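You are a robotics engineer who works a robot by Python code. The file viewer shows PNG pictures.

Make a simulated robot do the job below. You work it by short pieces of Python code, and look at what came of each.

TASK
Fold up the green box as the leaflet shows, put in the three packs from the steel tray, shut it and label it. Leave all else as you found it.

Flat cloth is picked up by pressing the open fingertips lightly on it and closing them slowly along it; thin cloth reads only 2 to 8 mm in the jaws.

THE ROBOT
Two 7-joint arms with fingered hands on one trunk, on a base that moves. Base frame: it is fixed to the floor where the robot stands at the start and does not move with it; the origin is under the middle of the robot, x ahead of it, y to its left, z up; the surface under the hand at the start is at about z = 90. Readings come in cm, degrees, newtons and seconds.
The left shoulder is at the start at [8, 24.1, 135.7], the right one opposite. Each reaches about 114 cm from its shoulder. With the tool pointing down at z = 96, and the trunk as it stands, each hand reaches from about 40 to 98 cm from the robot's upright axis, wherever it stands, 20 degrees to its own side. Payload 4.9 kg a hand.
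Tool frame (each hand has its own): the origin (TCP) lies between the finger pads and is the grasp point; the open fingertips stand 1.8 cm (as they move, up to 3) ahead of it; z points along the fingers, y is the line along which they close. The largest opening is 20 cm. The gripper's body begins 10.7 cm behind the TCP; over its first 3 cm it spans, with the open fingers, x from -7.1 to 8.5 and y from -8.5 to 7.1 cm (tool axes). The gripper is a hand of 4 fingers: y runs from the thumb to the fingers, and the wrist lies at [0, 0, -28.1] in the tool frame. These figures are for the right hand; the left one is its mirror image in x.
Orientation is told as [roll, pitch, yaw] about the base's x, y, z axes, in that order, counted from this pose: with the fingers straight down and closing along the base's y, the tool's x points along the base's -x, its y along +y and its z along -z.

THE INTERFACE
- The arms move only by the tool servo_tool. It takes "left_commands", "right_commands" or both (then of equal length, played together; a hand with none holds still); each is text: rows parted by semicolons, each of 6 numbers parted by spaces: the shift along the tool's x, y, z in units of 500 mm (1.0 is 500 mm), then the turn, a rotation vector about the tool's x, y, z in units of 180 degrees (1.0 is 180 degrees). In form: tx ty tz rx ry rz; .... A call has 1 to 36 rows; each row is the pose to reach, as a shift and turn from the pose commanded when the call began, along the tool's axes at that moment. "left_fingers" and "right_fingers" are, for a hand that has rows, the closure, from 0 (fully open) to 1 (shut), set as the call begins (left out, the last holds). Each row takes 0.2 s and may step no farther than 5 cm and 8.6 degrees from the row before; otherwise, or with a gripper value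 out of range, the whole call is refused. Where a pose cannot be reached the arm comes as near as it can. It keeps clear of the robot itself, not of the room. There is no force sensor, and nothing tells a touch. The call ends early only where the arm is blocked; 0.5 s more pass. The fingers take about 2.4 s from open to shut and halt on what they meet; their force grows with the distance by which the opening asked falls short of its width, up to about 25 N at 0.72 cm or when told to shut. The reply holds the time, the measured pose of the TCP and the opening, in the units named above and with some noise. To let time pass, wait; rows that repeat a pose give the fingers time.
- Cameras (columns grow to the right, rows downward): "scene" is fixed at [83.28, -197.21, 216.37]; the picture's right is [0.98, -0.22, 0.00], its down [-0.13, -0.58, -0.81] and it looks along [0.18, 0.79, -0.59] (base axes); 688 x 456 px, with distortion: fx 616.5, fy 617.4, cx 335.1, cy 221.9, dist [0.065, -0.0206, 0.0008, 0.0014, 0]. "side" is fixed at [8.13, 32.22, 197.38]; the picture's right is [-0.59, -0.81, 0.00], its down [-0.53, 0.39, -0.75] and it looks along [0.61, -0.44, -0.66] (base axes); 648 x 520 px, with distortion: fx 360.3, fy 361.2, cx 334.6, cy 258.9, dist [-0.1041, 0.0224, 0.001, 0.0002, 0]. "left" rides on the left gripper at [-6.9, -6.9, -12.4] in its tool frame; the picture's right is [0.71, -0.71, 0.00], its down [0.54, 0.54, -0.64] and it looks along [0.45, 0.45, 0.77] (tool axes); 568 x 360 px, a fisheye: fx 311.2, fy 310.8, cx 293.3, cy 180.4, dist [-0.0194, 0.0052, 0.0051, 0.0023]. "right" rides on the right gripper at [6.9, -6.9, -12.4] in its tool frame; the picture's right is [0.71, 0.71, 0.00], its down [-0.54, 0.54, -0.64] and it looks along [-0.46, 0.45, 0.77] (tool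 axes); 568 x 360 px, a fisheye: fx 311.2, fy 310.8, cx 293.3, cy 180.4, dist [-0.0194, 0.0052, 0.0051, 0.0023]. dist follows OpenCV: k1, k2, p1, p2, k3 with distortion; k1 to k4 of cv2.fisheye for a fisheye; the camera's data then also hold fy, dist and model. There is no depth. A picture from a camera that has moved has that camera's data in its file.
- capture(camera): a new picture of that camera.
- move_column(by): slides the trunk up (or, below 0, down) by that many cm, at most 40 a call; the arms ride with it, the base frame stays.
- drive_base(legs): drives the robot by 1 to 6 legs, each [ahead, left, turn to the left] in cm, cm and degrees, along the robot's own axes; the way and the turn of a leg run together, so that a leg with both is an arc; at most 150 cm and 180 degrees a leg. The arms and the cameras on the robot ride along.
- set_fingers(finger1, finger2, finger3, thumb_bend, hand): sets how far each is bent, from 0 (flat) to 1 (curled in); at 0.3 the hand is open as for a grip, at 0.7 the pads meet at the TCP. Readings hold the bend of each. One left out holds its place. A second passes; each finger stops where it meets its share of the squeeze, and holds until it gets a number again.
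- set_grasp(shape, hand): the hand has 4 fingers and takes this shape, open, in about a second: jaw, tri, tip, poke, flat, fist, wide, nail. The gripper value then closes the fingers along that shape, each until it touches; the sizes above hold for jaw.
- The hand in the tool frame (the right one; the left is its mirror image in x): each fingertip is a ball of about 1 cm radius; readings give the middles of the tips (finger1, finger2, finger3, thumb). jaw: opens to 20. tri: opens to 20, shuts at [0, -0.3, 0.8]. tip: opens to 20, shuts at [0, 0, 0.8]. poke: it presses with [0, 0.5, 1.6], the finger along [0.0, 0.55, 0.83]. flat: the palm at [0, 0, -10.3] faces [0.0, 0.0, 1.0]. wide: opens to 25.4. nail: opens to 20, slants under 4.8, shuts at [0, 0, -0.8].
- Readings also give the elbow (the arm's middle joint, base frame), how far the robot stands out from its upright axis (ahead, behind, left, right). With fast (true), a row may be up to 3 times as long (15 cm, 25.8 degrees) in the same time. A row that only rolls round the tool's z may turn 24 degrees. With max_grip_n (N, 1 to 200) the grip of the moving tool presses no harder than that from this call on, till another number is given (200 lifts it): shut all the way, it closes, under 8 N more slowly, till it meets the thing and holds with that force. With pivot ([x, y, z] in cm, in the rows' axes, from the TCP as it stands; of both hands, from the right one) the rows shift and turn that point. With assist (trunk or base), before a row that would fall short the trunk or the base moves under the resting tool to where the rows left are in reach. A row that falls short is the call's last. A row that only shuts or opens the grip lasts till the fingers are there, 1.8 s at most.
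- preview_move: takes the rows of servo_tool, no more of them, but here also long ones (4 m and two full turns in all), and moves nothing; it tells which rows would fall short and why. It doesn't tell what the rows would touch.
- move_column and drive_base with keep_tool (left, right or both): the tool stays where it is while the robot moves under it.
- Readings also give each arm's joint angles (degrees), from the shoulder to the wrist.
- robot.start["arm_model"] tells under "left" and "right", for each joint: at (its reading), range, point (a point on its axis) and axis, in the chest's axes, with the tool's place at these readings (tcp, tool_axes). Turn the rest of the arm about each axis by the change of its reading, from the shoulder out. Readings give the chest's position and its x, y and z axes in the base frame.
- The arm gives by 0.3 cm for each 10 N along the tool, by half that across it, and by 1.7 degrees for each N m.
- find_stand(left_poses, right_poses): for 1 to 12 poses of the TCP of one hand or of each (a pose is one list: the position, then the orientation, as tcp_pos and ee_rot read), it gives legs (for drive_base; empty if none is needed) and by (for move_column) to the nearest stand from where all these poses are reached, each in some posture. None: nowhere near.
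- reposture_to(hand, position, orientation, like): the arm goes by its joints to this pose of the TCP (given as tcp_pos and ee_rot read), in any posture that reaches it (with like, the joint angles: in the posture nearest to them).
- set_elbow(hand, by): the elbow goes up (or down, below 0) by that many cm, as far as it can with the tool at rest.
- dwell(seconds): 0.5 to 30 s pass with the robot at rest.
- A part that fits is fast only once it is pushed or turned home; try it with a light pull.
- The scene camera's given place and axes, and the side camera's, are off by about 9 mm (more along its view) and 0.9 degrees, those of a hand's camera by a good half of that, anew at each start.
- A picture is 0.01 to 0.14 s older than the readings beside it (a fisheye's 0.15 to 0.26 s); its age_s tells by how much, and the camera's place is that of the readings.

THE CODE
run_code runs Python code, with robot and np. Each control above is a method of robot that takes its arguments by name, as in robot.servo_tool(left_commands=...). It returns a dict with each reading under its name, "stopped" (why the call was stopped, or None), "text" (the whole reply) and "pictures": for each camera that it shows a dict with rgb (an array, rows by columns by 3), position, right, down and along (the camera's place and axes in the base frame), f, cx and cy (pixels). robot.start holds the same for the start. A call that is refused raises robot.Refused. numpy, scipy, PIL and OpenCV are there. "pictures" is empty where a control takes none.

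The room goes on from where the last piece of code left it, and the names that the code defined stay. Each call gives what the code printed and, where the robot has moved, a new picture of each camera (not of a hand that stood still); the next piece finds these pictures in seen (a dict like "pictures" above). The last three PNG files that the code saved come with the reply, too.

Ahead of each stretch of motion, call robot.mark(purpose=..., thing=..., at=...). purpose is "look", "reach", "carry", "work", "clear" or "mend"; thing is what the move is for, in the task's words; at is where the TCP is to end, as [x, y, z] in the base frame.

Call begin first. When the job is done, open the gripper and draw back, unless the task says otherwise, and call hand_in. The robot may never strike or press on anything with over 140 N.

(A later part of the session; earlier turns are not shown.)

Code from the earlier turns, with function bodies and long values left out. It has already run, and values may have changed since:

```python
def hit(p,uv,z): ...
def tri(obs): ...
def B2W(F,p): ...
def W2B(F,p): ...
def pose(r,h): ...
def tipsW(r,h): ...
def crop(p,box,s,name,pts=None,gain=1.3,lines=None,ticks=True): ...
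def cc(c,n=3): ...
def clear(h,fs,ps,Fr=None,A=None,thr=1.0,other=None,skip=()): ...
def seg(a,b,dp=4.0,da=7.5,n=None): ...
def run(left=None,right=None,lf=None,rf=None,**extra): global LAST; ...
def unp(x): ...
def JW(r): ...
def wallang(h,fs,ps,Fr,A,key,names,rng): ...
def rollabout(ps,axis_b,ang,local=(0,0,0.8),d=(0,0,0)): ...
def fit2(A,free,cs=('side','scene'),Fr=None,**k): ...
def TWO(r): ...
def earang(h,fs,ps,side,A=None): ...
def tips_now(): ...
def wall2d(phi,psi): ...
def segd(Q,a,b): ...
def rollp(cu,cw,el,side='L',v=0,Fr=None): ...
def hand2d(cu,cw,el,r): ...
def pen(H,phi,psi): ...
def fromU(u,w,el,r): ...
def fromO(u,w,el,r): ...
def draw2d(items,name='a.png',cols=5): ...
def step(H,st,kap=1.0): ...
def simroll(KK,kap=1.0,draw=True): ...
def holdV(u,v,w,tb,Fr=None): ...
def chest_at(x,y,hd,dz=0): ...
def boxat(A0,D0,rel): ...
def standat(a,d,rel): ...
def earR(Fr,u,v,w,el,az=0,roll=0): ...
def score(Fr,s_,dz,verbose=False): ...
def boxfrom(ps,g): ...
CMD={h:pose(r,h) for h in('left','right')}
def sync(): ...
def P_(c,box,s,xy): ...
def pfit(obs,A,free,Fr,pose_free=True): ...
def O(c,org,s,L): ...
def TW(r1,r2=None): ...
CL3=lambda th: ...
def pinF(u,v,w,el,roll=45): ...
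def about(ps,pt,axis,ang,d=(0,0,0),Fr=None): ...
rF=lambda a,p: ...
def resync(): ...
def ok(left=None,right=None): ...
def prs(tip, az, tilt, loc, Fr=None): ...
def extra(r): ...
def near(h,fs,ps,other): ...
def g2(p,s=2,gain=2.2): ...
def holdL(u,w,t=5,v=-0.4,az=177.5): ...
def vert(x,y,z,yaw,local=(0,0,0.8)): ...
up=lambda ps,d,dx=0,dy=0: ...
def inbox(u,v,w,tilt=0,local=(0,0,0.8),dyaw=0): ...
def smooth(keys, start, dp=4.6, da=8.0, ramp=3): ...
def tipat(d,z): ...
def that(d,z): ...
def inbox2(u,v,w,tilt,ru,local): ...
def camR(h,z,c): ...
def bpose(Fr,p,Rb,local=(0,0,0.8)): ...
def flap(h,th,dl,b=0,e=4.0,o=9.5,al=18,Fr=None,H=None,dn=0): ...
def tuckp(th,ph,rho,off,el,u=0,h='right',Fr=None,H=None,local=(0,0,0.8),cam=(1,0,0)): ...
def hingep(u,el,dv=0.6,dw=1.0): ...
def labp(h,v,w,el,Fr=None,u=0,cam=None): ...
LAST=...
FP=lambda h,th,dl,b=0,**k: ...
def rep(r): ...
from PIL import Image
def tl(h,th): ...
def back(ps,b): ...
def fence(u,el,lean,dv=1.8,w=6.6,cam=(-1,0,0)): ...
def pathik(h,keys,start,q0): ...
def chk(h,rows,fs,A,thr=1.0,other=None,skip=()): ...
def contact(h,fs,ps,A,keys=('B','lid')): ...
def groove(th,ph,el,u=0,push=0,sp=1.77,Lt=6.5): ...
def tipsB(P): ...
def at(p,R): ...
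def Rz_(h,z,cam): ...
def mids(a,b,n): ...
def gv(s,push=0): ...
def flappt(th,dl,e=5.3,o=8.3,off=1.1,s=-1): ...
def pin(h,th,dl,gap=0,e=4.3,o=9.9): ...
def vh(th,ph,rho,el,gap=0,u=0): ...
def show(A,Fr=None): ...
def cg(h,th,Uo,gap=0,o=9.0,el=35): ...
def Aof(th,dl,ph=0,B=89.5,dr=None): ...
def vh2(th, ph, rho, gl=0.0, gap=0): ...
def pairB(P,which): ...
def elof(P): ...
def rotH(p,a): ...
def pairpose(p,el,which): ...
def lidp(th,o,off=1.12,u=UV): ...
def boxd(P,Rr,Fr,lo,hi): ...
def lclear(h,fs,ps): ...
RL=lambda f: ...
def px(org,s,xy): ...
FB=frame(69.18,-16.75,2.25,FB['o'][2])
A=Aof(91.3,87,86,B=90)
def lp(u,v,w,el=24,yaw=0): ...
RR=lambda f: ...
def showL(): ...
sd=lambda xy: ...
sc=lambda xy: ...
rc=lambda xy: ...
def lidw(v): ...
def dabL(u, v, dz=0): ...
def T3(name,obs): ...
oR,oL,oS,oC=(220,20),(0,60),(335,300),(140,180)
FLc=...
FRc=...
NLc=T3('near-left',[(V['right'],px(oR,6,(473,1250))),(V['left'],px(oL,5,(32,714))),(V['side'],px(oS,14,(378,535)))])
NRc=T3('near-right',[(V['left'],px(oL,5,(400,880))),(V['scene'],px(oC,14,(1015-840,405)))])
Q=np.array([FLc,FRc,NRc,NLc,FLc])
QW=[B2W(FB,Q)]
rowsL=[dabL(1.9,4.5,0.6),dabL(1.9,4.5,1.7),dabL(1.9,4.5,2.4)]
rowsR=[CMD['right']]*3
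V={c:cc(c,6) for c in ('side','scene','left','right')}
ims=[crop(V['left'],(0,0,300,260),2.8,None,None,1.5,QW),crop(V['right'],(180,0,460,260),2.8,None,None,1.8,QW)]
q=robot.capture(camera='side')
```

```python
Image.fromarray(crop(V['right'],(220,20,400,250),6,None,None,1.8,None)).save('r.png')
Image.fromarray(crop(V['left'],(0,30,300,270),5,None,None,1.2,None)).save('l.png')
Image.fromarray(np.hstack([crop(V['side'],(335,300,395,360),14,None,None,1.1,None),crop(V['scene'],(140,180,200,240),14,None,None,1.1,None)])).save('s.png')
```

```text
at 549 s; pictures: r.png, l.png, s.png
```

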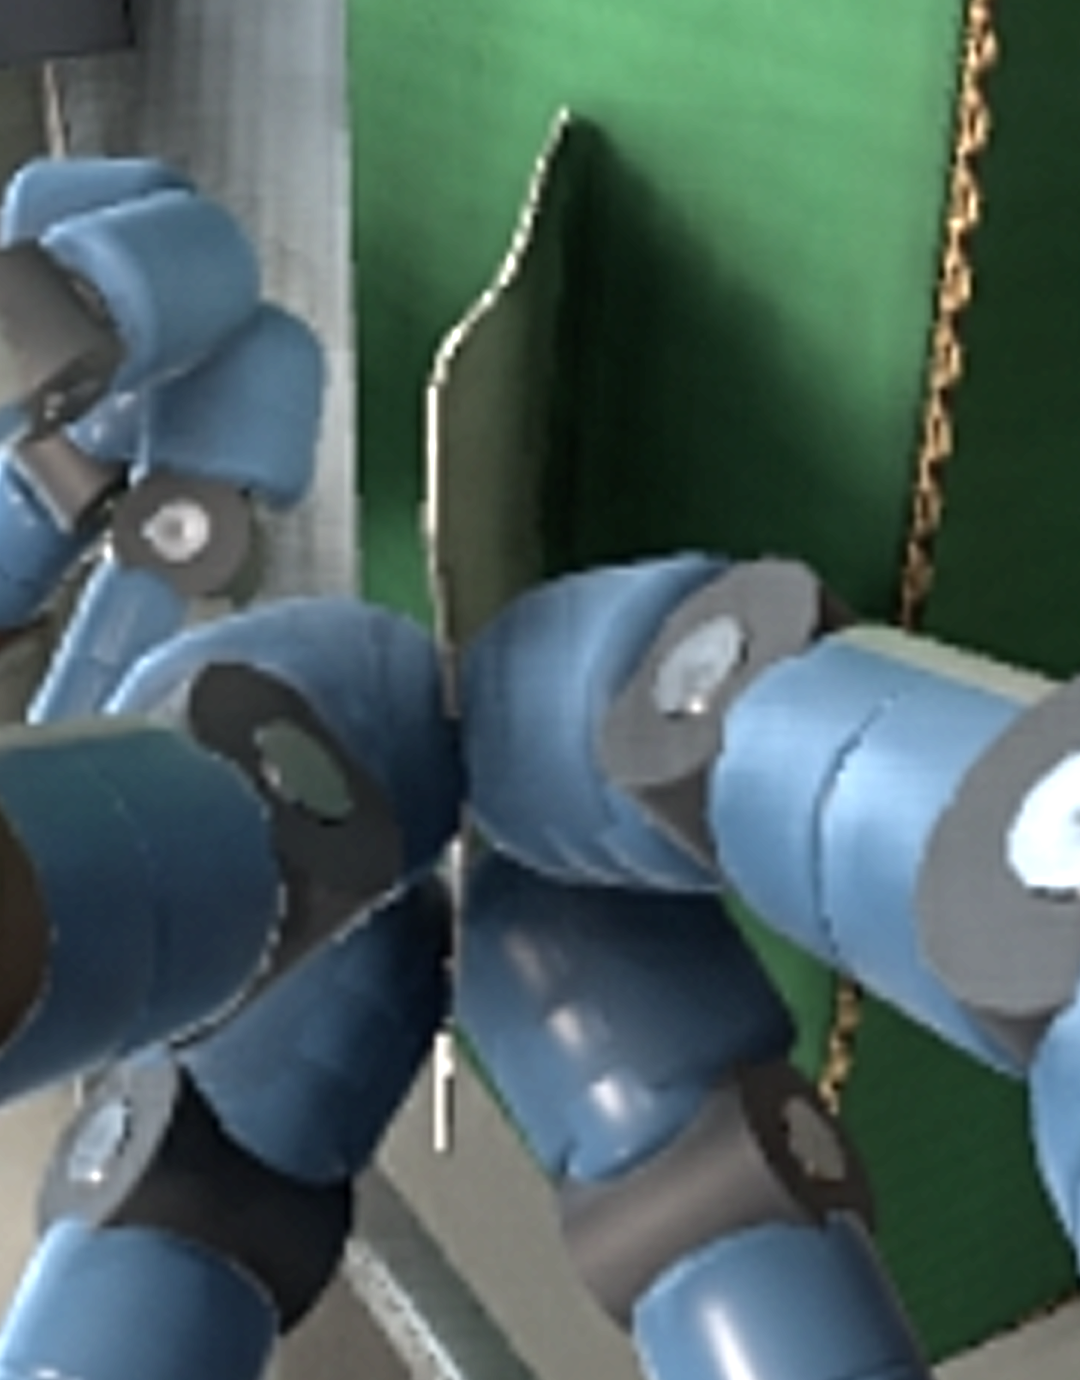

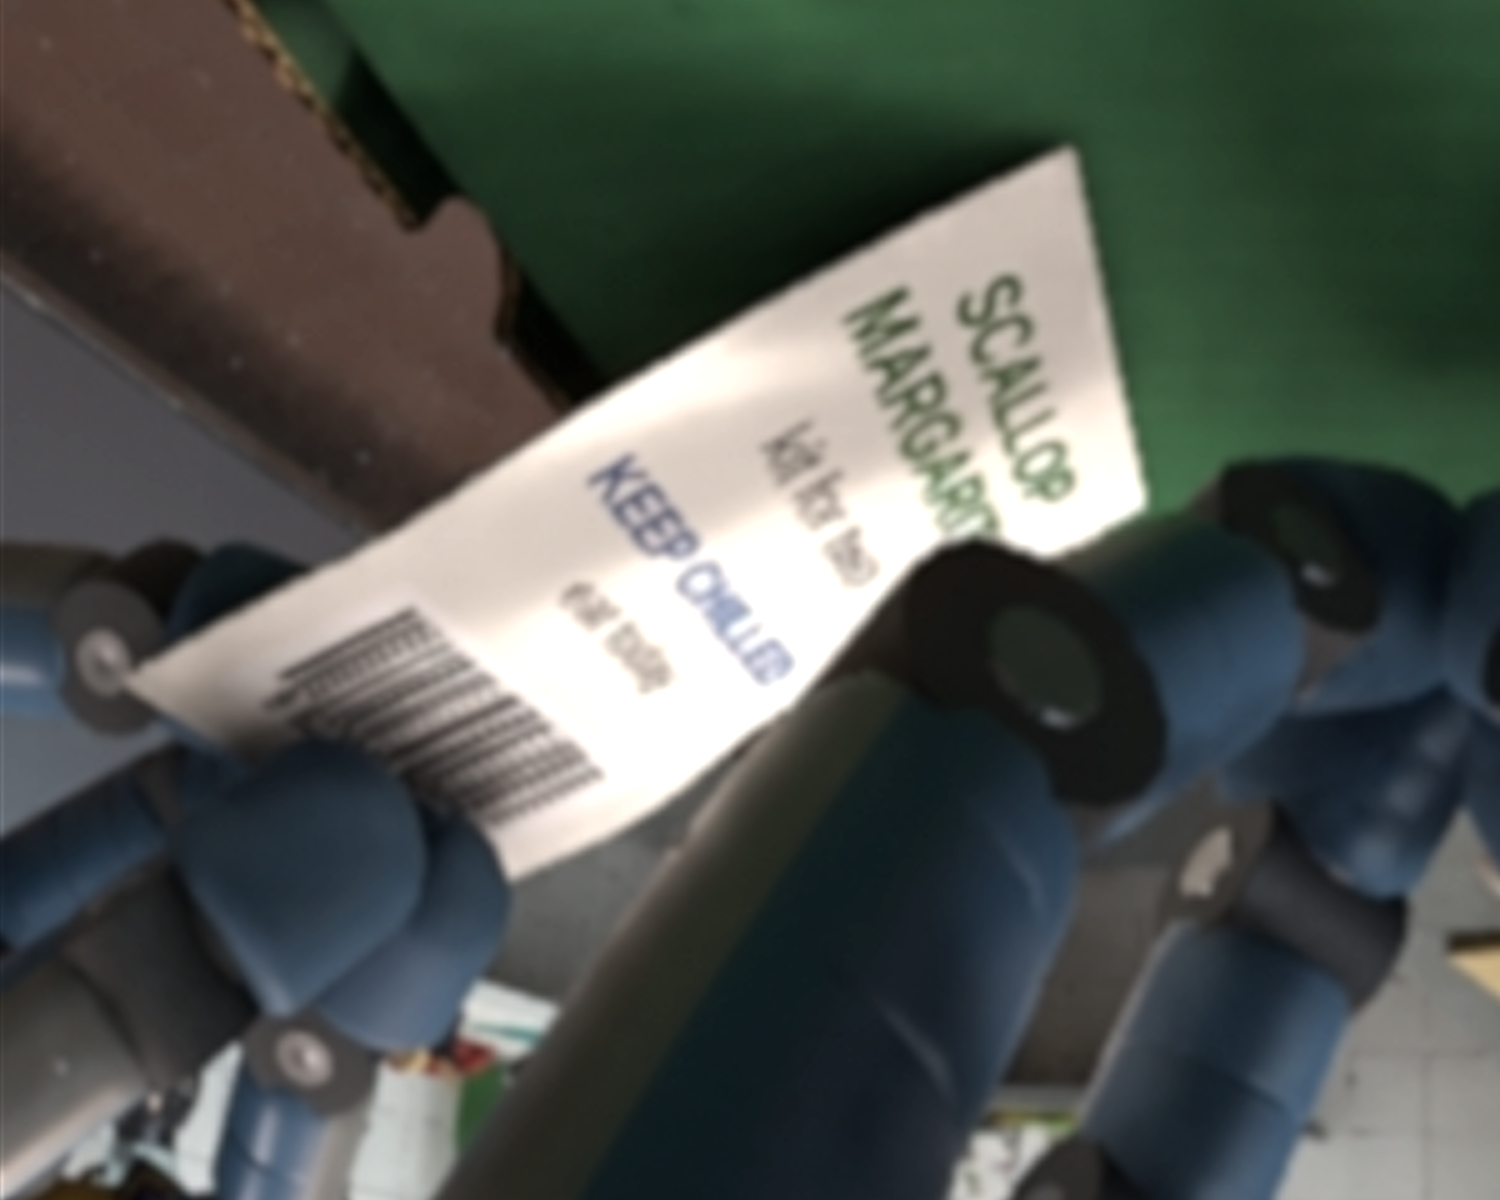

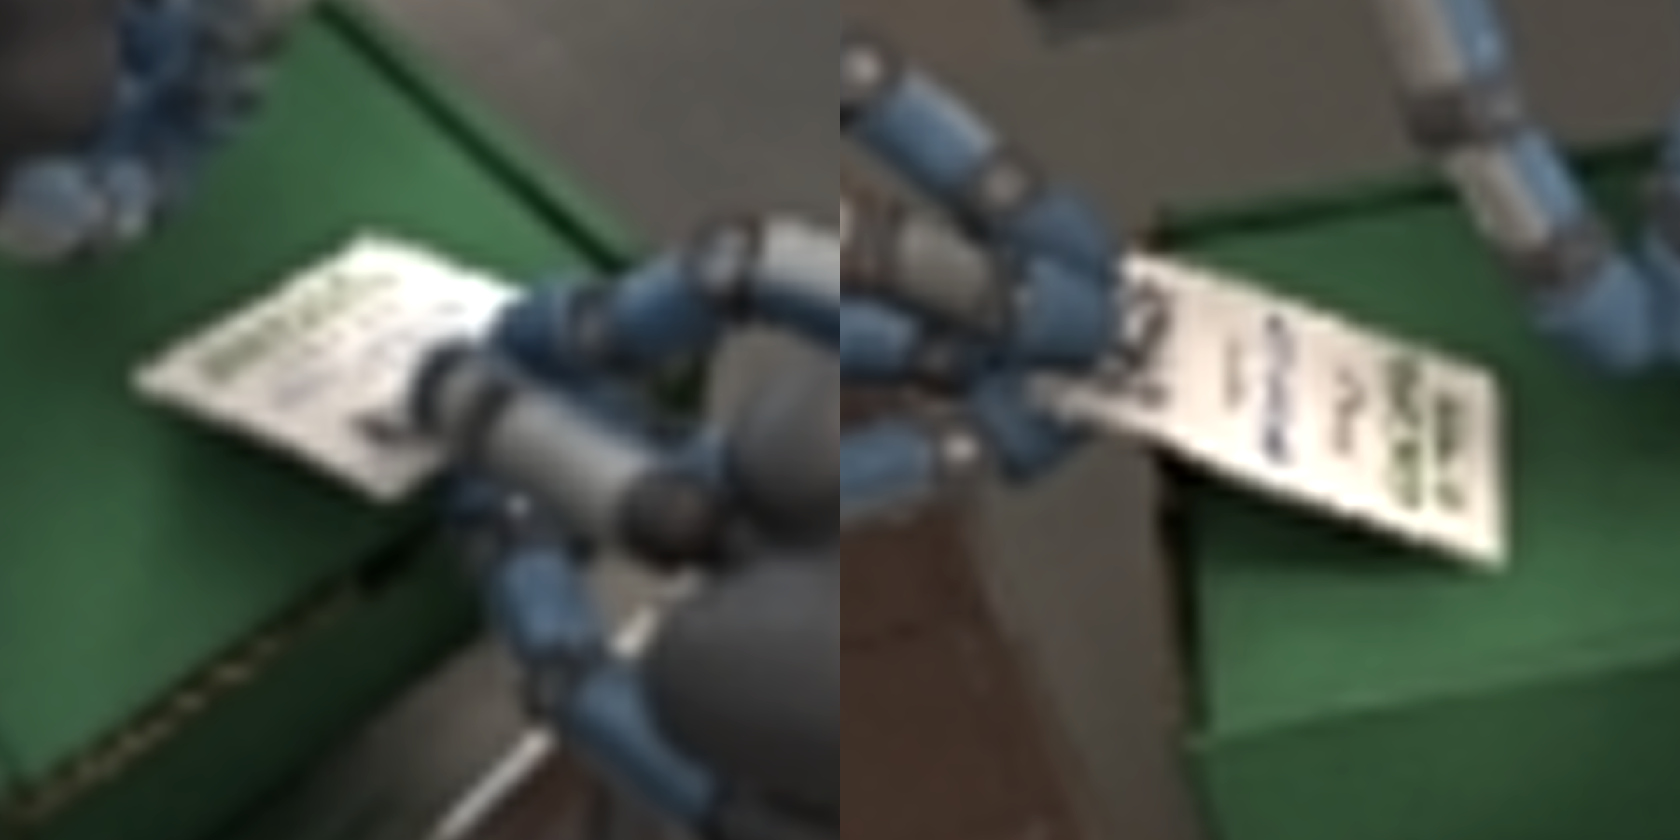

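```python
oL=(0,30)
FLc=T3('far-left',[(V['left'],px(oL,5,(1073,147))),(V['side'],px(oS,14,(128,380))),(V['scene'],px(oC,14,(1494-840,372)))])
FRc=T3('far-right',[(V['right'],px(oR,6,(566,108))),(V['left'],px(oL,5,(1148,500))),(V['side'],px(oS,14,(368,232))),(V['scene'],px(oC,14,(1505-840,568)))])
NLc=T3('near-left',[(V['right'],px(oR,6,(441,1152))),(V['left'],px(oL,5,(127,683))),(V['side'],px(oS,14,(388,502)))])
NRc=W2B(FB,hit(V['scene'],px(oC,14,(1035-840,398)),90.3+12.9)[0]); print('near-right',NRc)
print('R tips',np.round(W2B(FB,tipsW(LAST,'right')),2), 'mid',np.round(W2B(FB,tipsW(LAST,'right')).mean(0),2))
print('yaw far edge',np.degrees(np.arctan2(*(FRc-FLc)[[1,0]])),'yaw left edge',-np.degrees(np.arctan2(*(FLc-NLc)[[0,1]])))
print(np.linalg.norm(FRc-FLc),np.linalg.norm(FLc-NLc))
# same with the lid height imposed, camera by camera
for c,o,s,pts in (('left',oL,5,[(1073,147),(1148,500)]),('side',oS,14,[(128,380),(368,232)]),('scene',oC,14,[(654,372),(665,568)]),('right',oR,6,[(566,108)])):
    print(c,[np.round(W2B(FB,hit(V[c],px(o,s,p),90.3+7.4)[0]),2).tolist() for p in pts])
```

```text
far-left [-1.46  0.54  7.14] [array([-6. ,  2.3]), array([-0.6, -0.2]), array([0.4, 0.5])]
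far-right [6.3 0.2 6.9] [array([ 0.3, -1. ]), array([-2. ,  1.9]), array([-0.3,  0.3]), array([0.4, 0. ])]
near-left [-1.53 -9.04 12.59] [array([4.4, 5.8]), array([ 2.7, -0.3]), array([-0.1, -1. ])]
near-right [ 4.98 -9.57 12.9 ]
R tips [[ 3.26 -9.42 11.99]
 [ 1.64 -9.25 12.11]
 [ 1.58 -8.67 13.49]
 [ 3.15 -8.71 13.41]] mid [ 2.41 -9.01 12.75]
yaw far edge -2.5192510650003284 yaw left edge -0.39297219586985976
7.777077965517395 11.028253097153732
left [[-1.9, 0.96, 7.4], [5.11, 0.59, 7.4]]
side [[-1.49, 0.18, 7.4], [6.19, -0.07, 7.4]]
scene [[-1.43, 0.45, 7.4], [6.97, 0.11, 7.4]]
right [[6.46, -0.69, 7.4]]
at 549 s; pictures: none, as the robot has not moved
```

```python
keys=[lp(2.3,-7.8,13.2,24,-0.8),lp(2.1,-5.6,12.9,24,-0.2),lp(2.05,-4.85,11.7,24,0),lp(2.05,-4.8,10.65,24,0)]
rowsR=smooth(keys,CMD['right'],dp=1.3,ramp=2)
print(len(rowsR),chk('right',rowsR,[JW(1.0)]*4,A,thr=1.0,other=('left',[JW(1.0)]*4,[CMD['left']]))[-2:])
if ok(right=rowsR):
    robot.mark(purpose='mend',thing='label',at=[round(float(x),1) for x in rowsR[-1][0]])
    r=run(right=rowsR); rep(r)
V={c:cc(c,6) for c in ('side','scene','left','right')}
showL()
```

```text
6 []
right err [0.08 0.01 0.1 ] 0.7 pos [ 63.81 -19.01 101.38] j [30.5, 68.6, -115.8, 133.0, -6.9, -106.6, -34.9]
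left [[-1.02, 0.02, 0.89], [-0.02, 0.87, 0.95], [0.98, 0.04, 0.98], [0.05, -0.78, 0.81]] 0.0 [[2.0, 3.7, 10.6], [3.1, 3.8, 11.2], [3.2, 5.1, 11.3], [2.1, 5.0, 10.8]]
right [[1.13, -0.02, 0.67], [0.05, 0.99, 0.72], [-1.11, 0.01, 0.67], [-0.06, -0.87, 0.69]] 0.42 [[2.9, -5.2, 10.1], [1.4, -5.1, 10.1], [1.2, -4.5, 11.5], [2.6, -4.6, 11.4]]
at 551 s; pictures: scene, right, side, a.png, h.png
```

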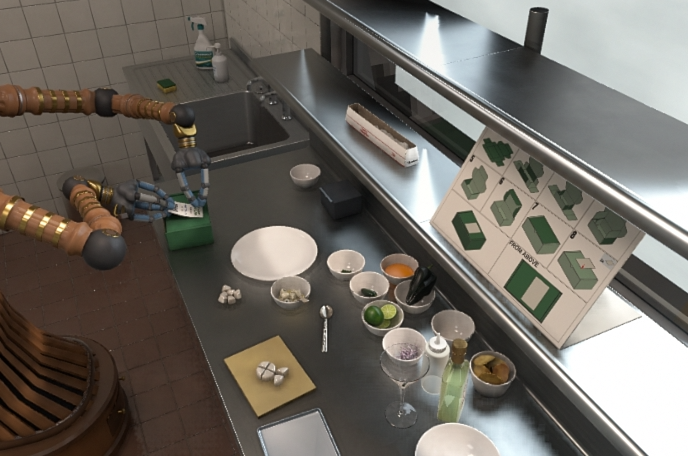

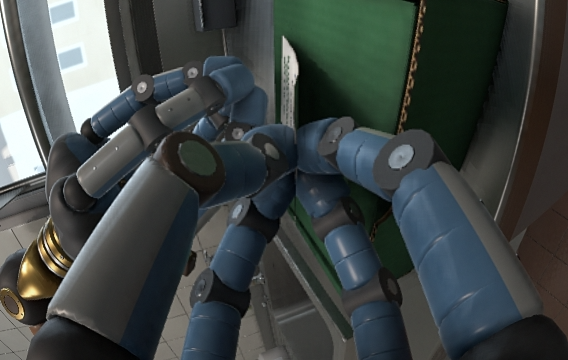

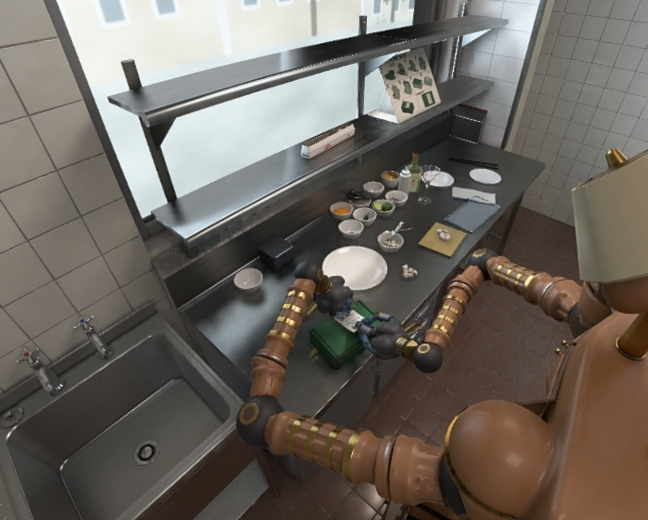

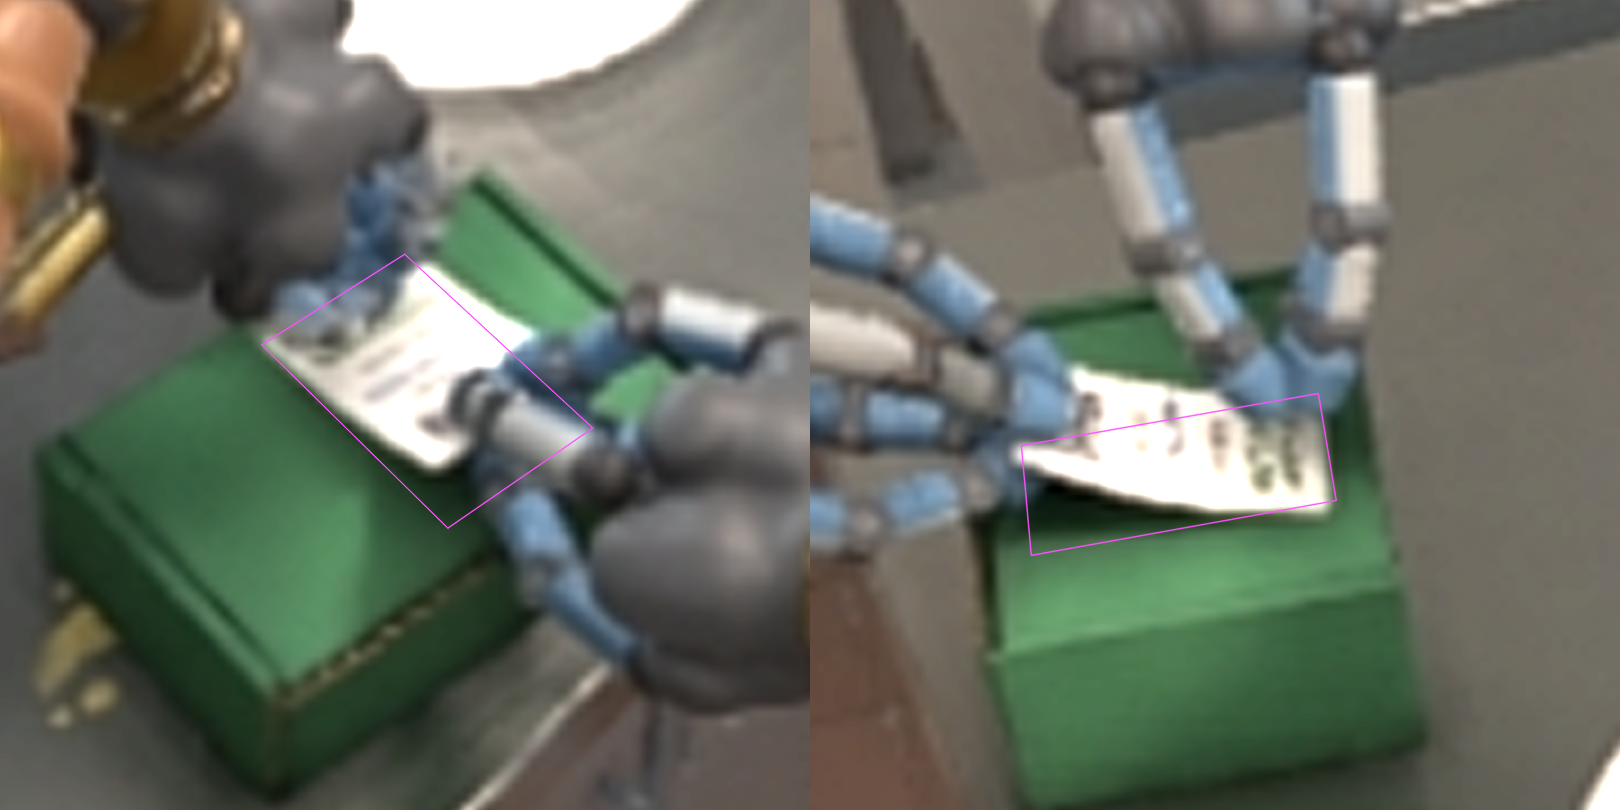

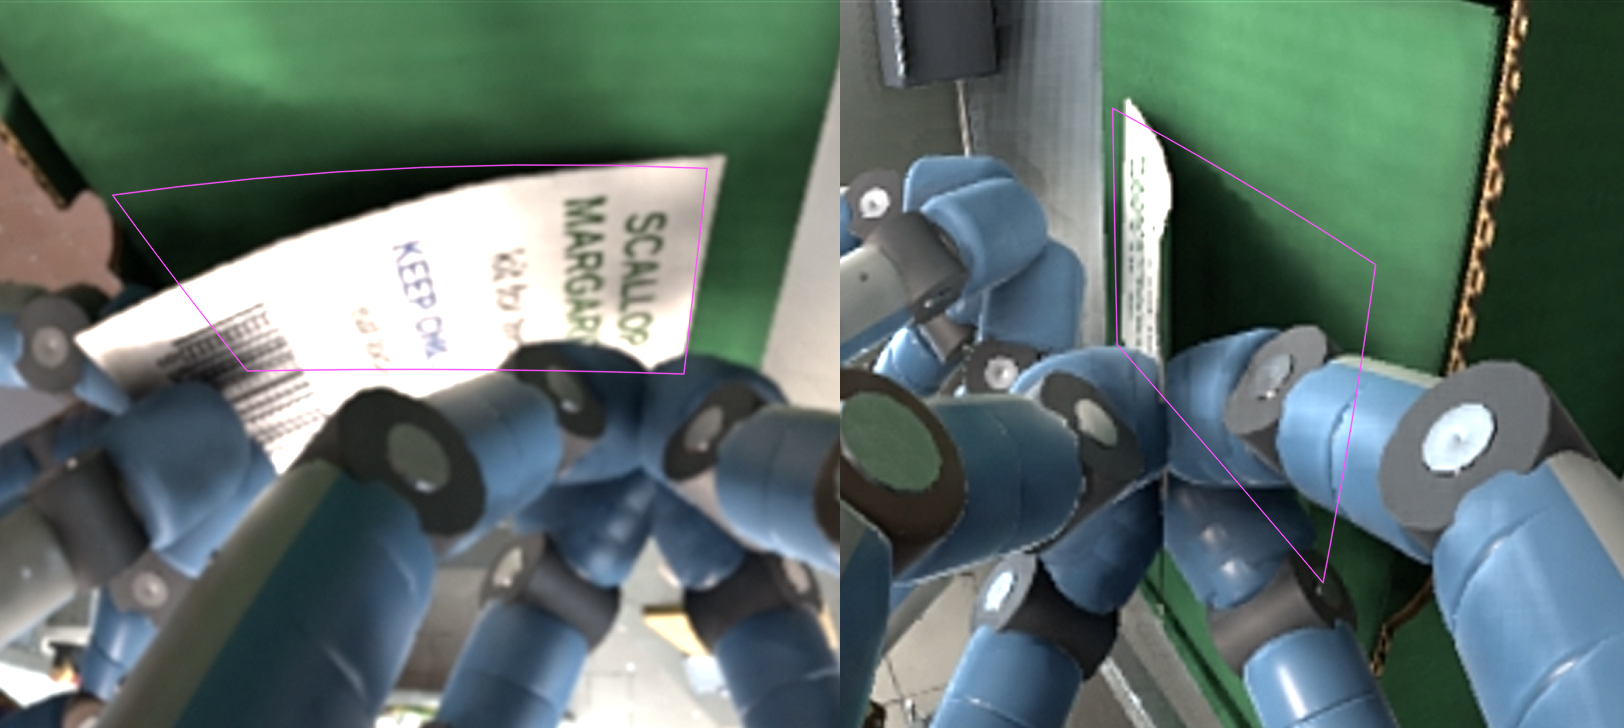

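```python
rowsL=[dabL(2.0,4.2,1.4),dabL(2.0,4.0,0.6),dabL(2.0,4.0,0.1),dabL(2.0,4.0,-0.25),dabL(2.0,4.0,-0.5)]
PR=lp(1.95,-4.55,10.65,24,0)
rowsR=seg(CMD['right'],PR,n=2)
print(clear('right',[JW(2.0)]*4,PR,FB,A,thr=1.5,other=('left',[JW(1.0)]*4,rowsL[-1])))
if ok(left=rowsL,right=rowsR+[PR]*3):
    robot.mark(purpose='work',thing='label',at=[round(float(x),1) for x in rowsL[-1][0]])
    r=run(left=rowsL,right=rowsR); rep(r); print(r['clock'])
V={c:cc(c,6) for c in ('side','scene','left','right')}
showL()
```

```text
{'F': (0.66, 'f0m'), 'lid': (1.08, 'f0d'), 'tk': (1.08, 'f0d'), 'hand': (3.19, 'f3d')}
left err [ 0.03 -0.05  0.45] 0.3 pos [ 73.29 -18.79  99.69] j [33.4, 68.1, -81.4, 93.6, 84.9, -74.1, -80.2]
right err [ 0.01 -0.04 -0.19] 0.8 pos [ 63.99 -18.95 101.09] j [30.6, 68.6, -115.7, 132.5, -6.7, -106.1, -34.9]
left [[-1.02, 0.14, 0.93], [0.12, 0.91, 0.91], [0.98, 0.04, 0.98], [0.05, -0.78, 0.81]] 0.0 [[2.1, 3.2, 8.3], [3.3, 3.5, 9.0], [3.3, 4.7, 8.9], [2.2, 4.6, 8.4]]
right [[0.98, 0.0, 0.64], [-0.07, 0.95, 0.65], [-0.98, 0.02, 0.68], [-0.06, -0.87, 0.69]] 0.48 [[2.7, -5.0, 9.9], [1.3, -4.9, 9.9], [1.3, -4.4, 11.1], [2.6, -4.4, 11.1]]
552.4
at 552 s; pictures: scene, left, side, a.png, h.png
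```

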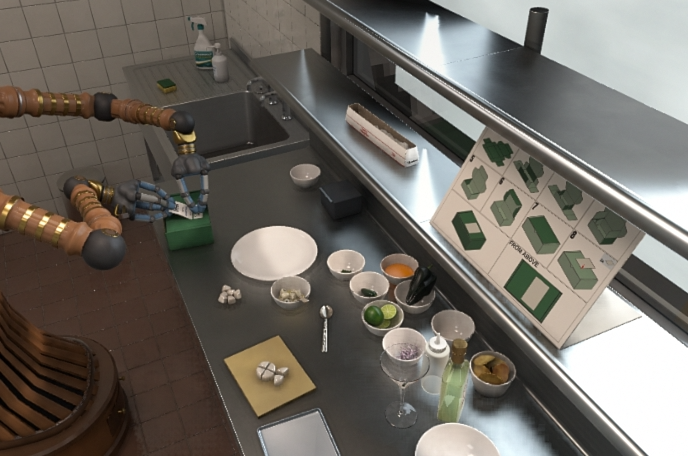

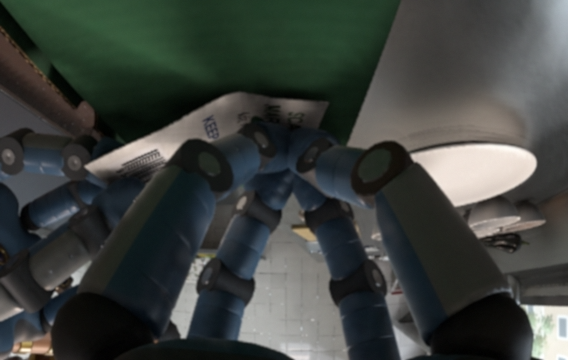

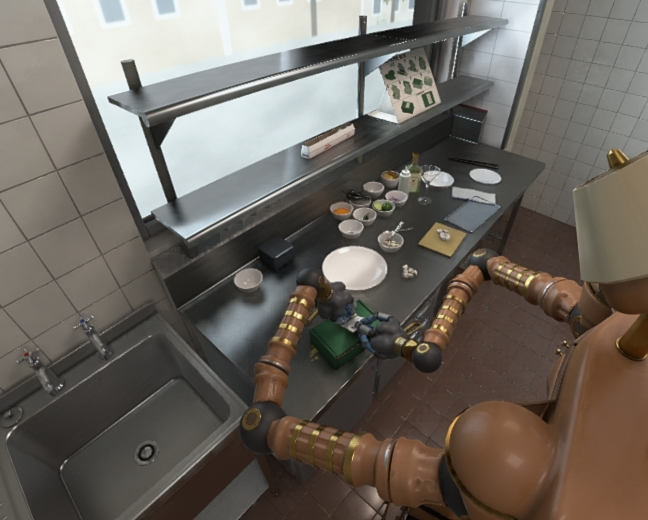

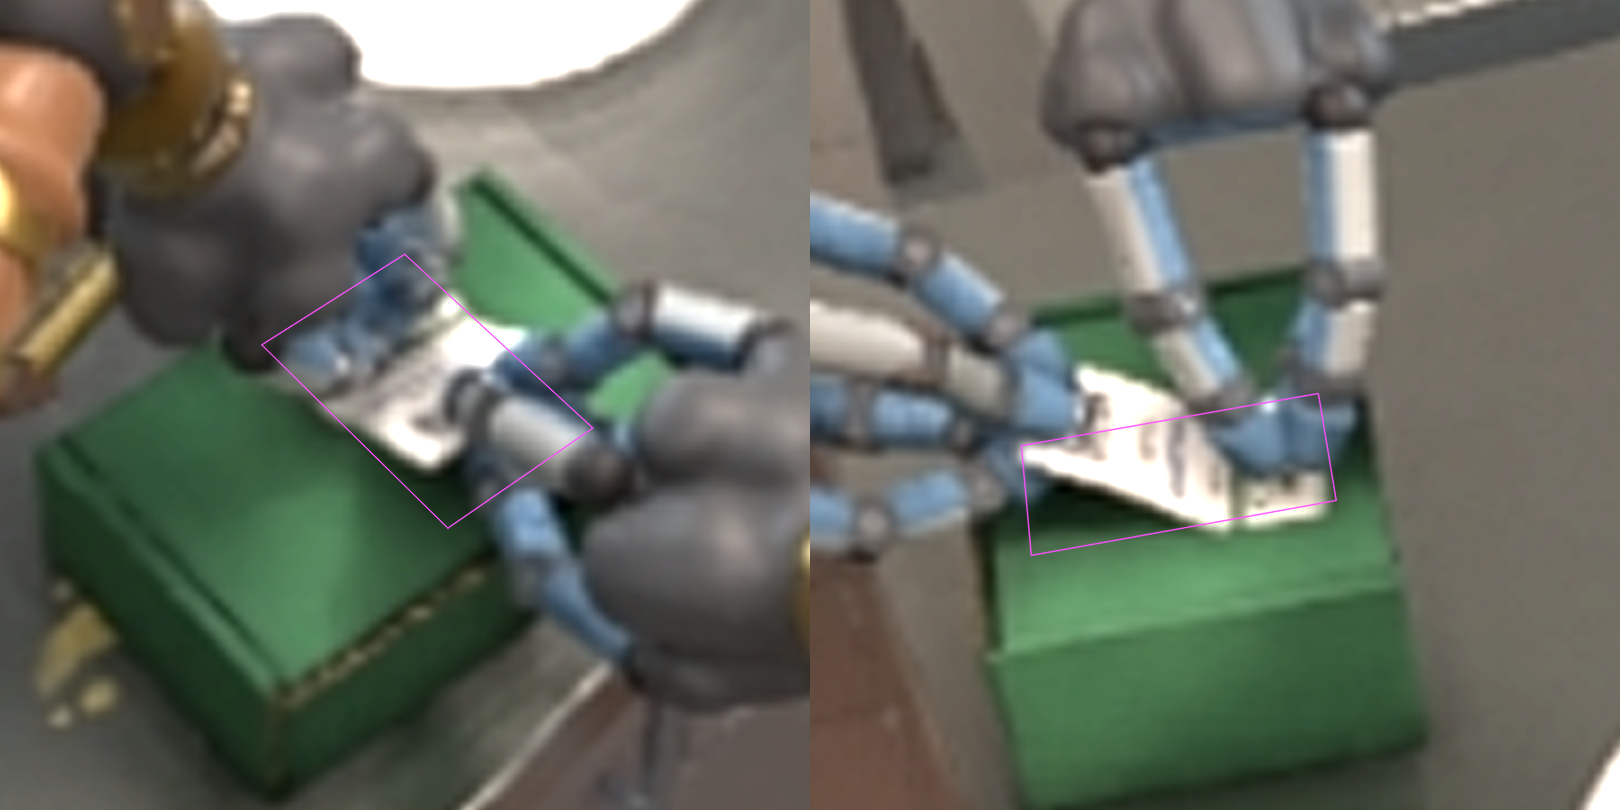

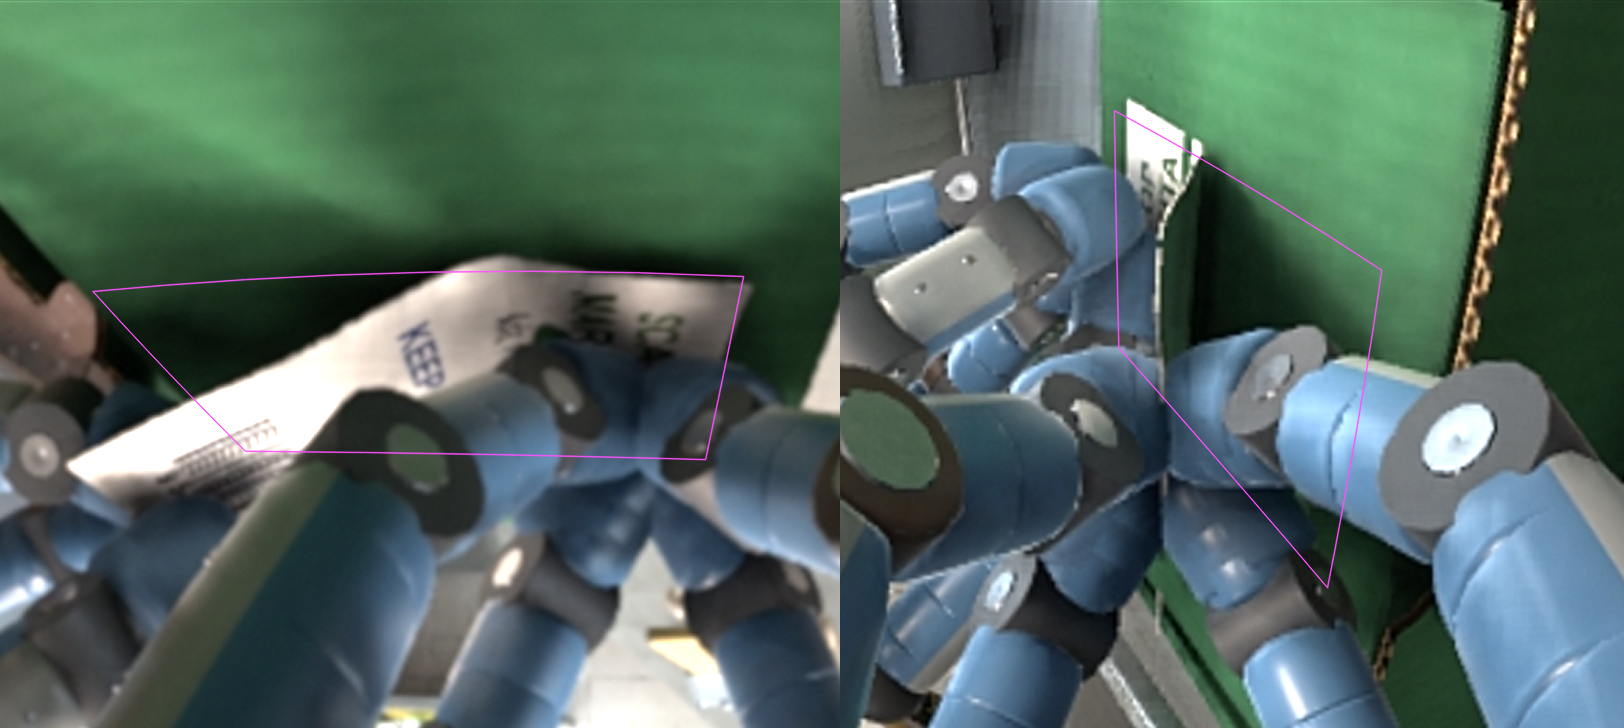

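```python
PR2=lp(1.95,-4.55,10.8,24,0)
if ok(right=[PR2]):
    robot.mark(purpose='clear',thing='label',at=[round(float(x),1) for x in PR2[0]])
    r=run(right=[PR2,PR2],rf=0.89); rep(r); print(r['clock'])
    m=pose(r,'left'); print('L err',np.round(m[0]-CMD['left'][0],2))
V={c:cc(c,6) for c in ('side','scene','left','right')}
showL()
```

```text
right err [-0.02 -0.1  -0.06] 0.8 pos [ 63.96 -19.01 101.37] j [30.6, 68.7, -115.5, 132.7, -6.5, -106.2, -35.0]
left [[-1.02, 0.14, 0.93], [0.12, 0.91, 0.91], [0.98, 0.04, 0.98], [0.05, -0.78, 0.81]] 0.0 [[2.1, 3.2, 8.3], [3.3, 3.5, 9.0], [3.3, 4.7, 8.9], [2.2, 4.6, 8.4]]
right [[1.35, 0.09, 0.64], [0.07, 1.37, 0.69], [-1.36, -0.02, 0.71], [-0.01, -1.32, 0.63]] 1.18 [[3.0, -5.1, 9.9], [1.1, -5.1, 9.8], [1.1, -4.3, 11.7], [3.0, -4.3, 11.7]]
553.3
L err [ 0.03 -0.05  0.45]
at 553 s; pictures: scene, right, side, a.png, h.png
```

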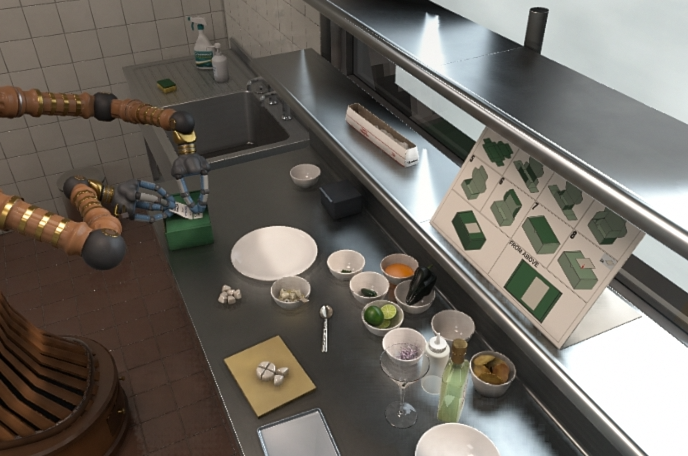

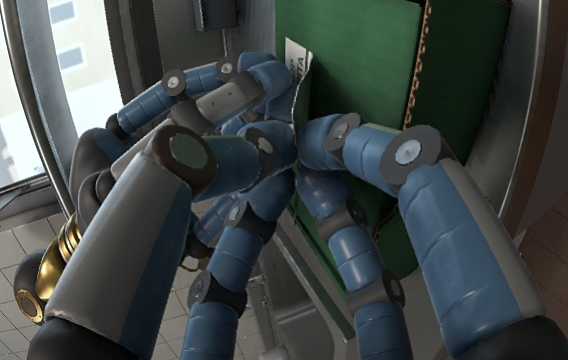

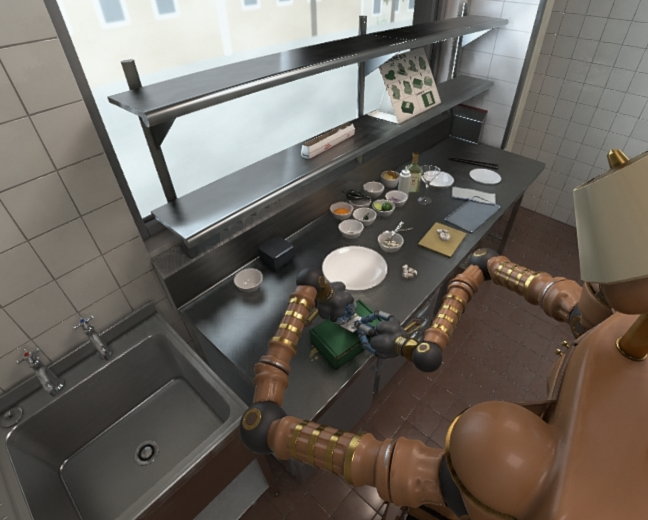

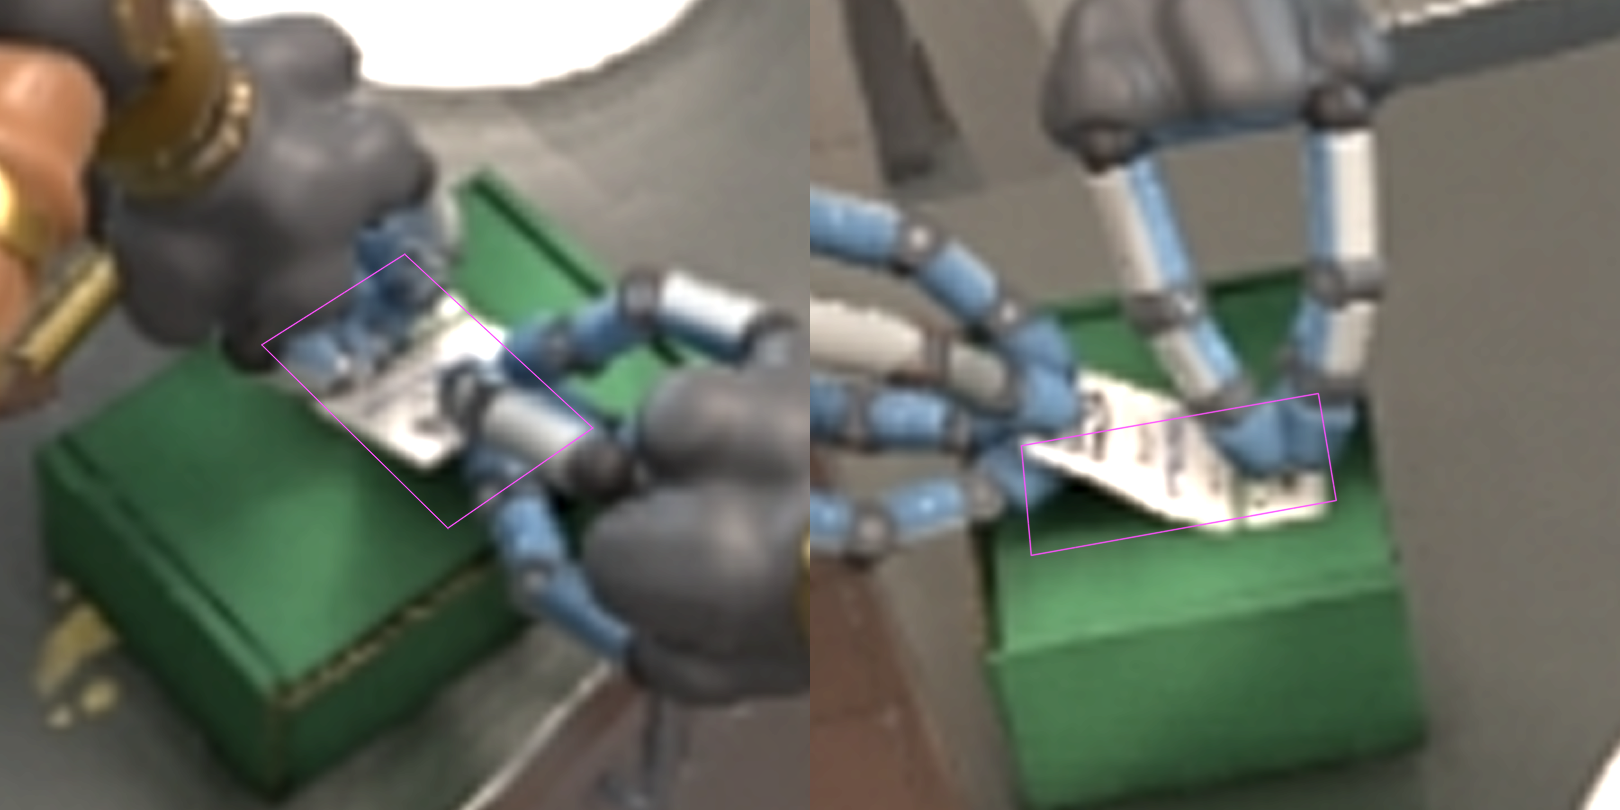

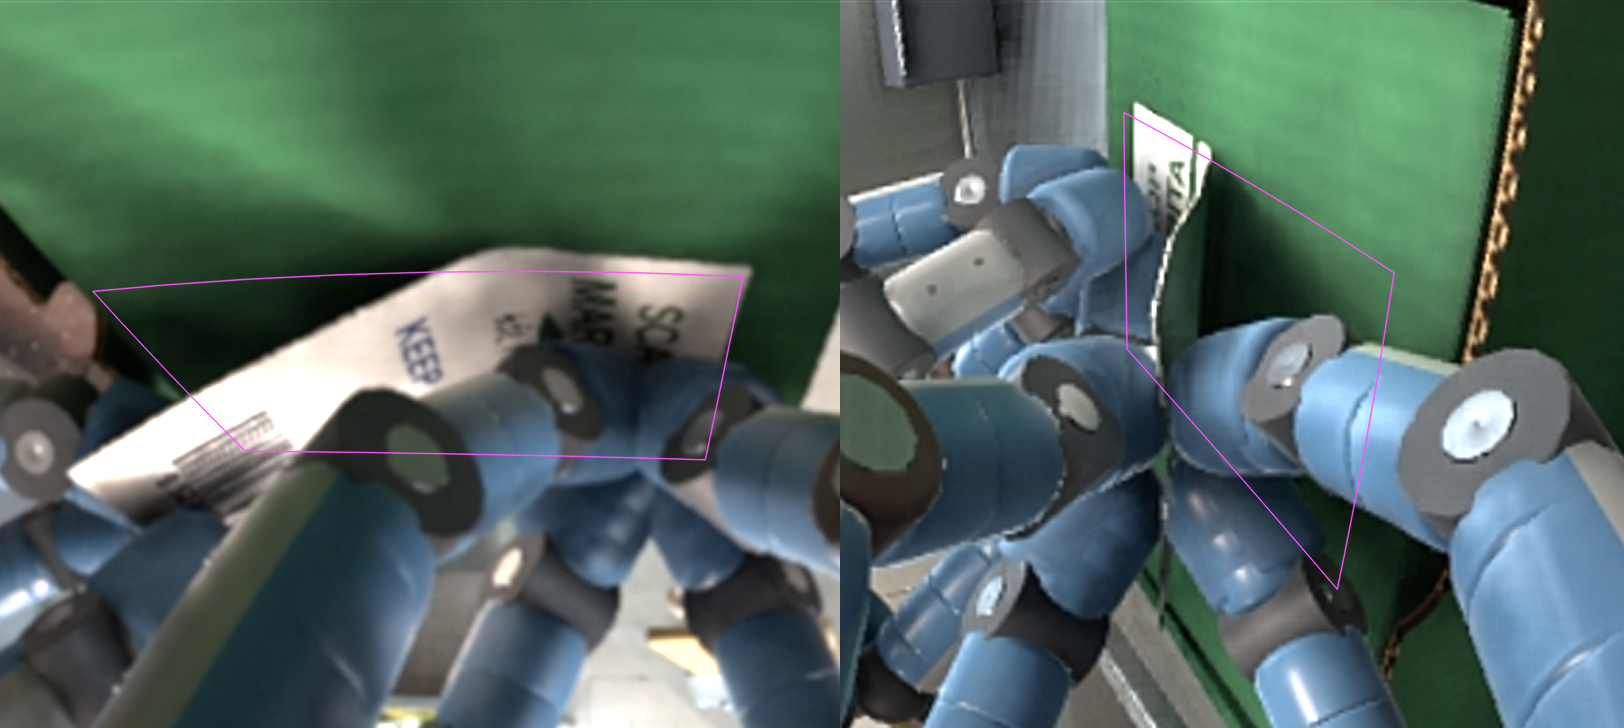

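```python
r=robot.dwell(seconds=0.5); LAST=r; rep(r); print(r['clock'],r['right_bend'])
V={c:cc(c,6) for c in ('side','scene','left','right')}
showL()
```

```text
left [[-1.02, 0.14, 0.93], [0.12, 0.91, 0.91], [0.98, 0.04, 0.98], [0.05, -0.78, 0.81]] 0.0 [[2.1, 3.2, 8.2], [3.3, 3.4, 8.9], [3.3, 4.7, 8.9], [2.1, 4.6, 8.4]]
right [[2.14, 0.02, 0.86], [0.06, 2.53, 0.74], [-2.02, 0.01, 0.81], [0.0, -1.99, 0.79]] 2.38 [[3.5, -5.3, 9.5], [0.3, -5.5, 9.2], [0.5, -4.1, 12.1], [3.4, -4.1, 12.2]]
553.9 [0.66, 0.64, 0.66, 0.65]
at 554 s; pictures: scene, right, side, a.png, h.png
```

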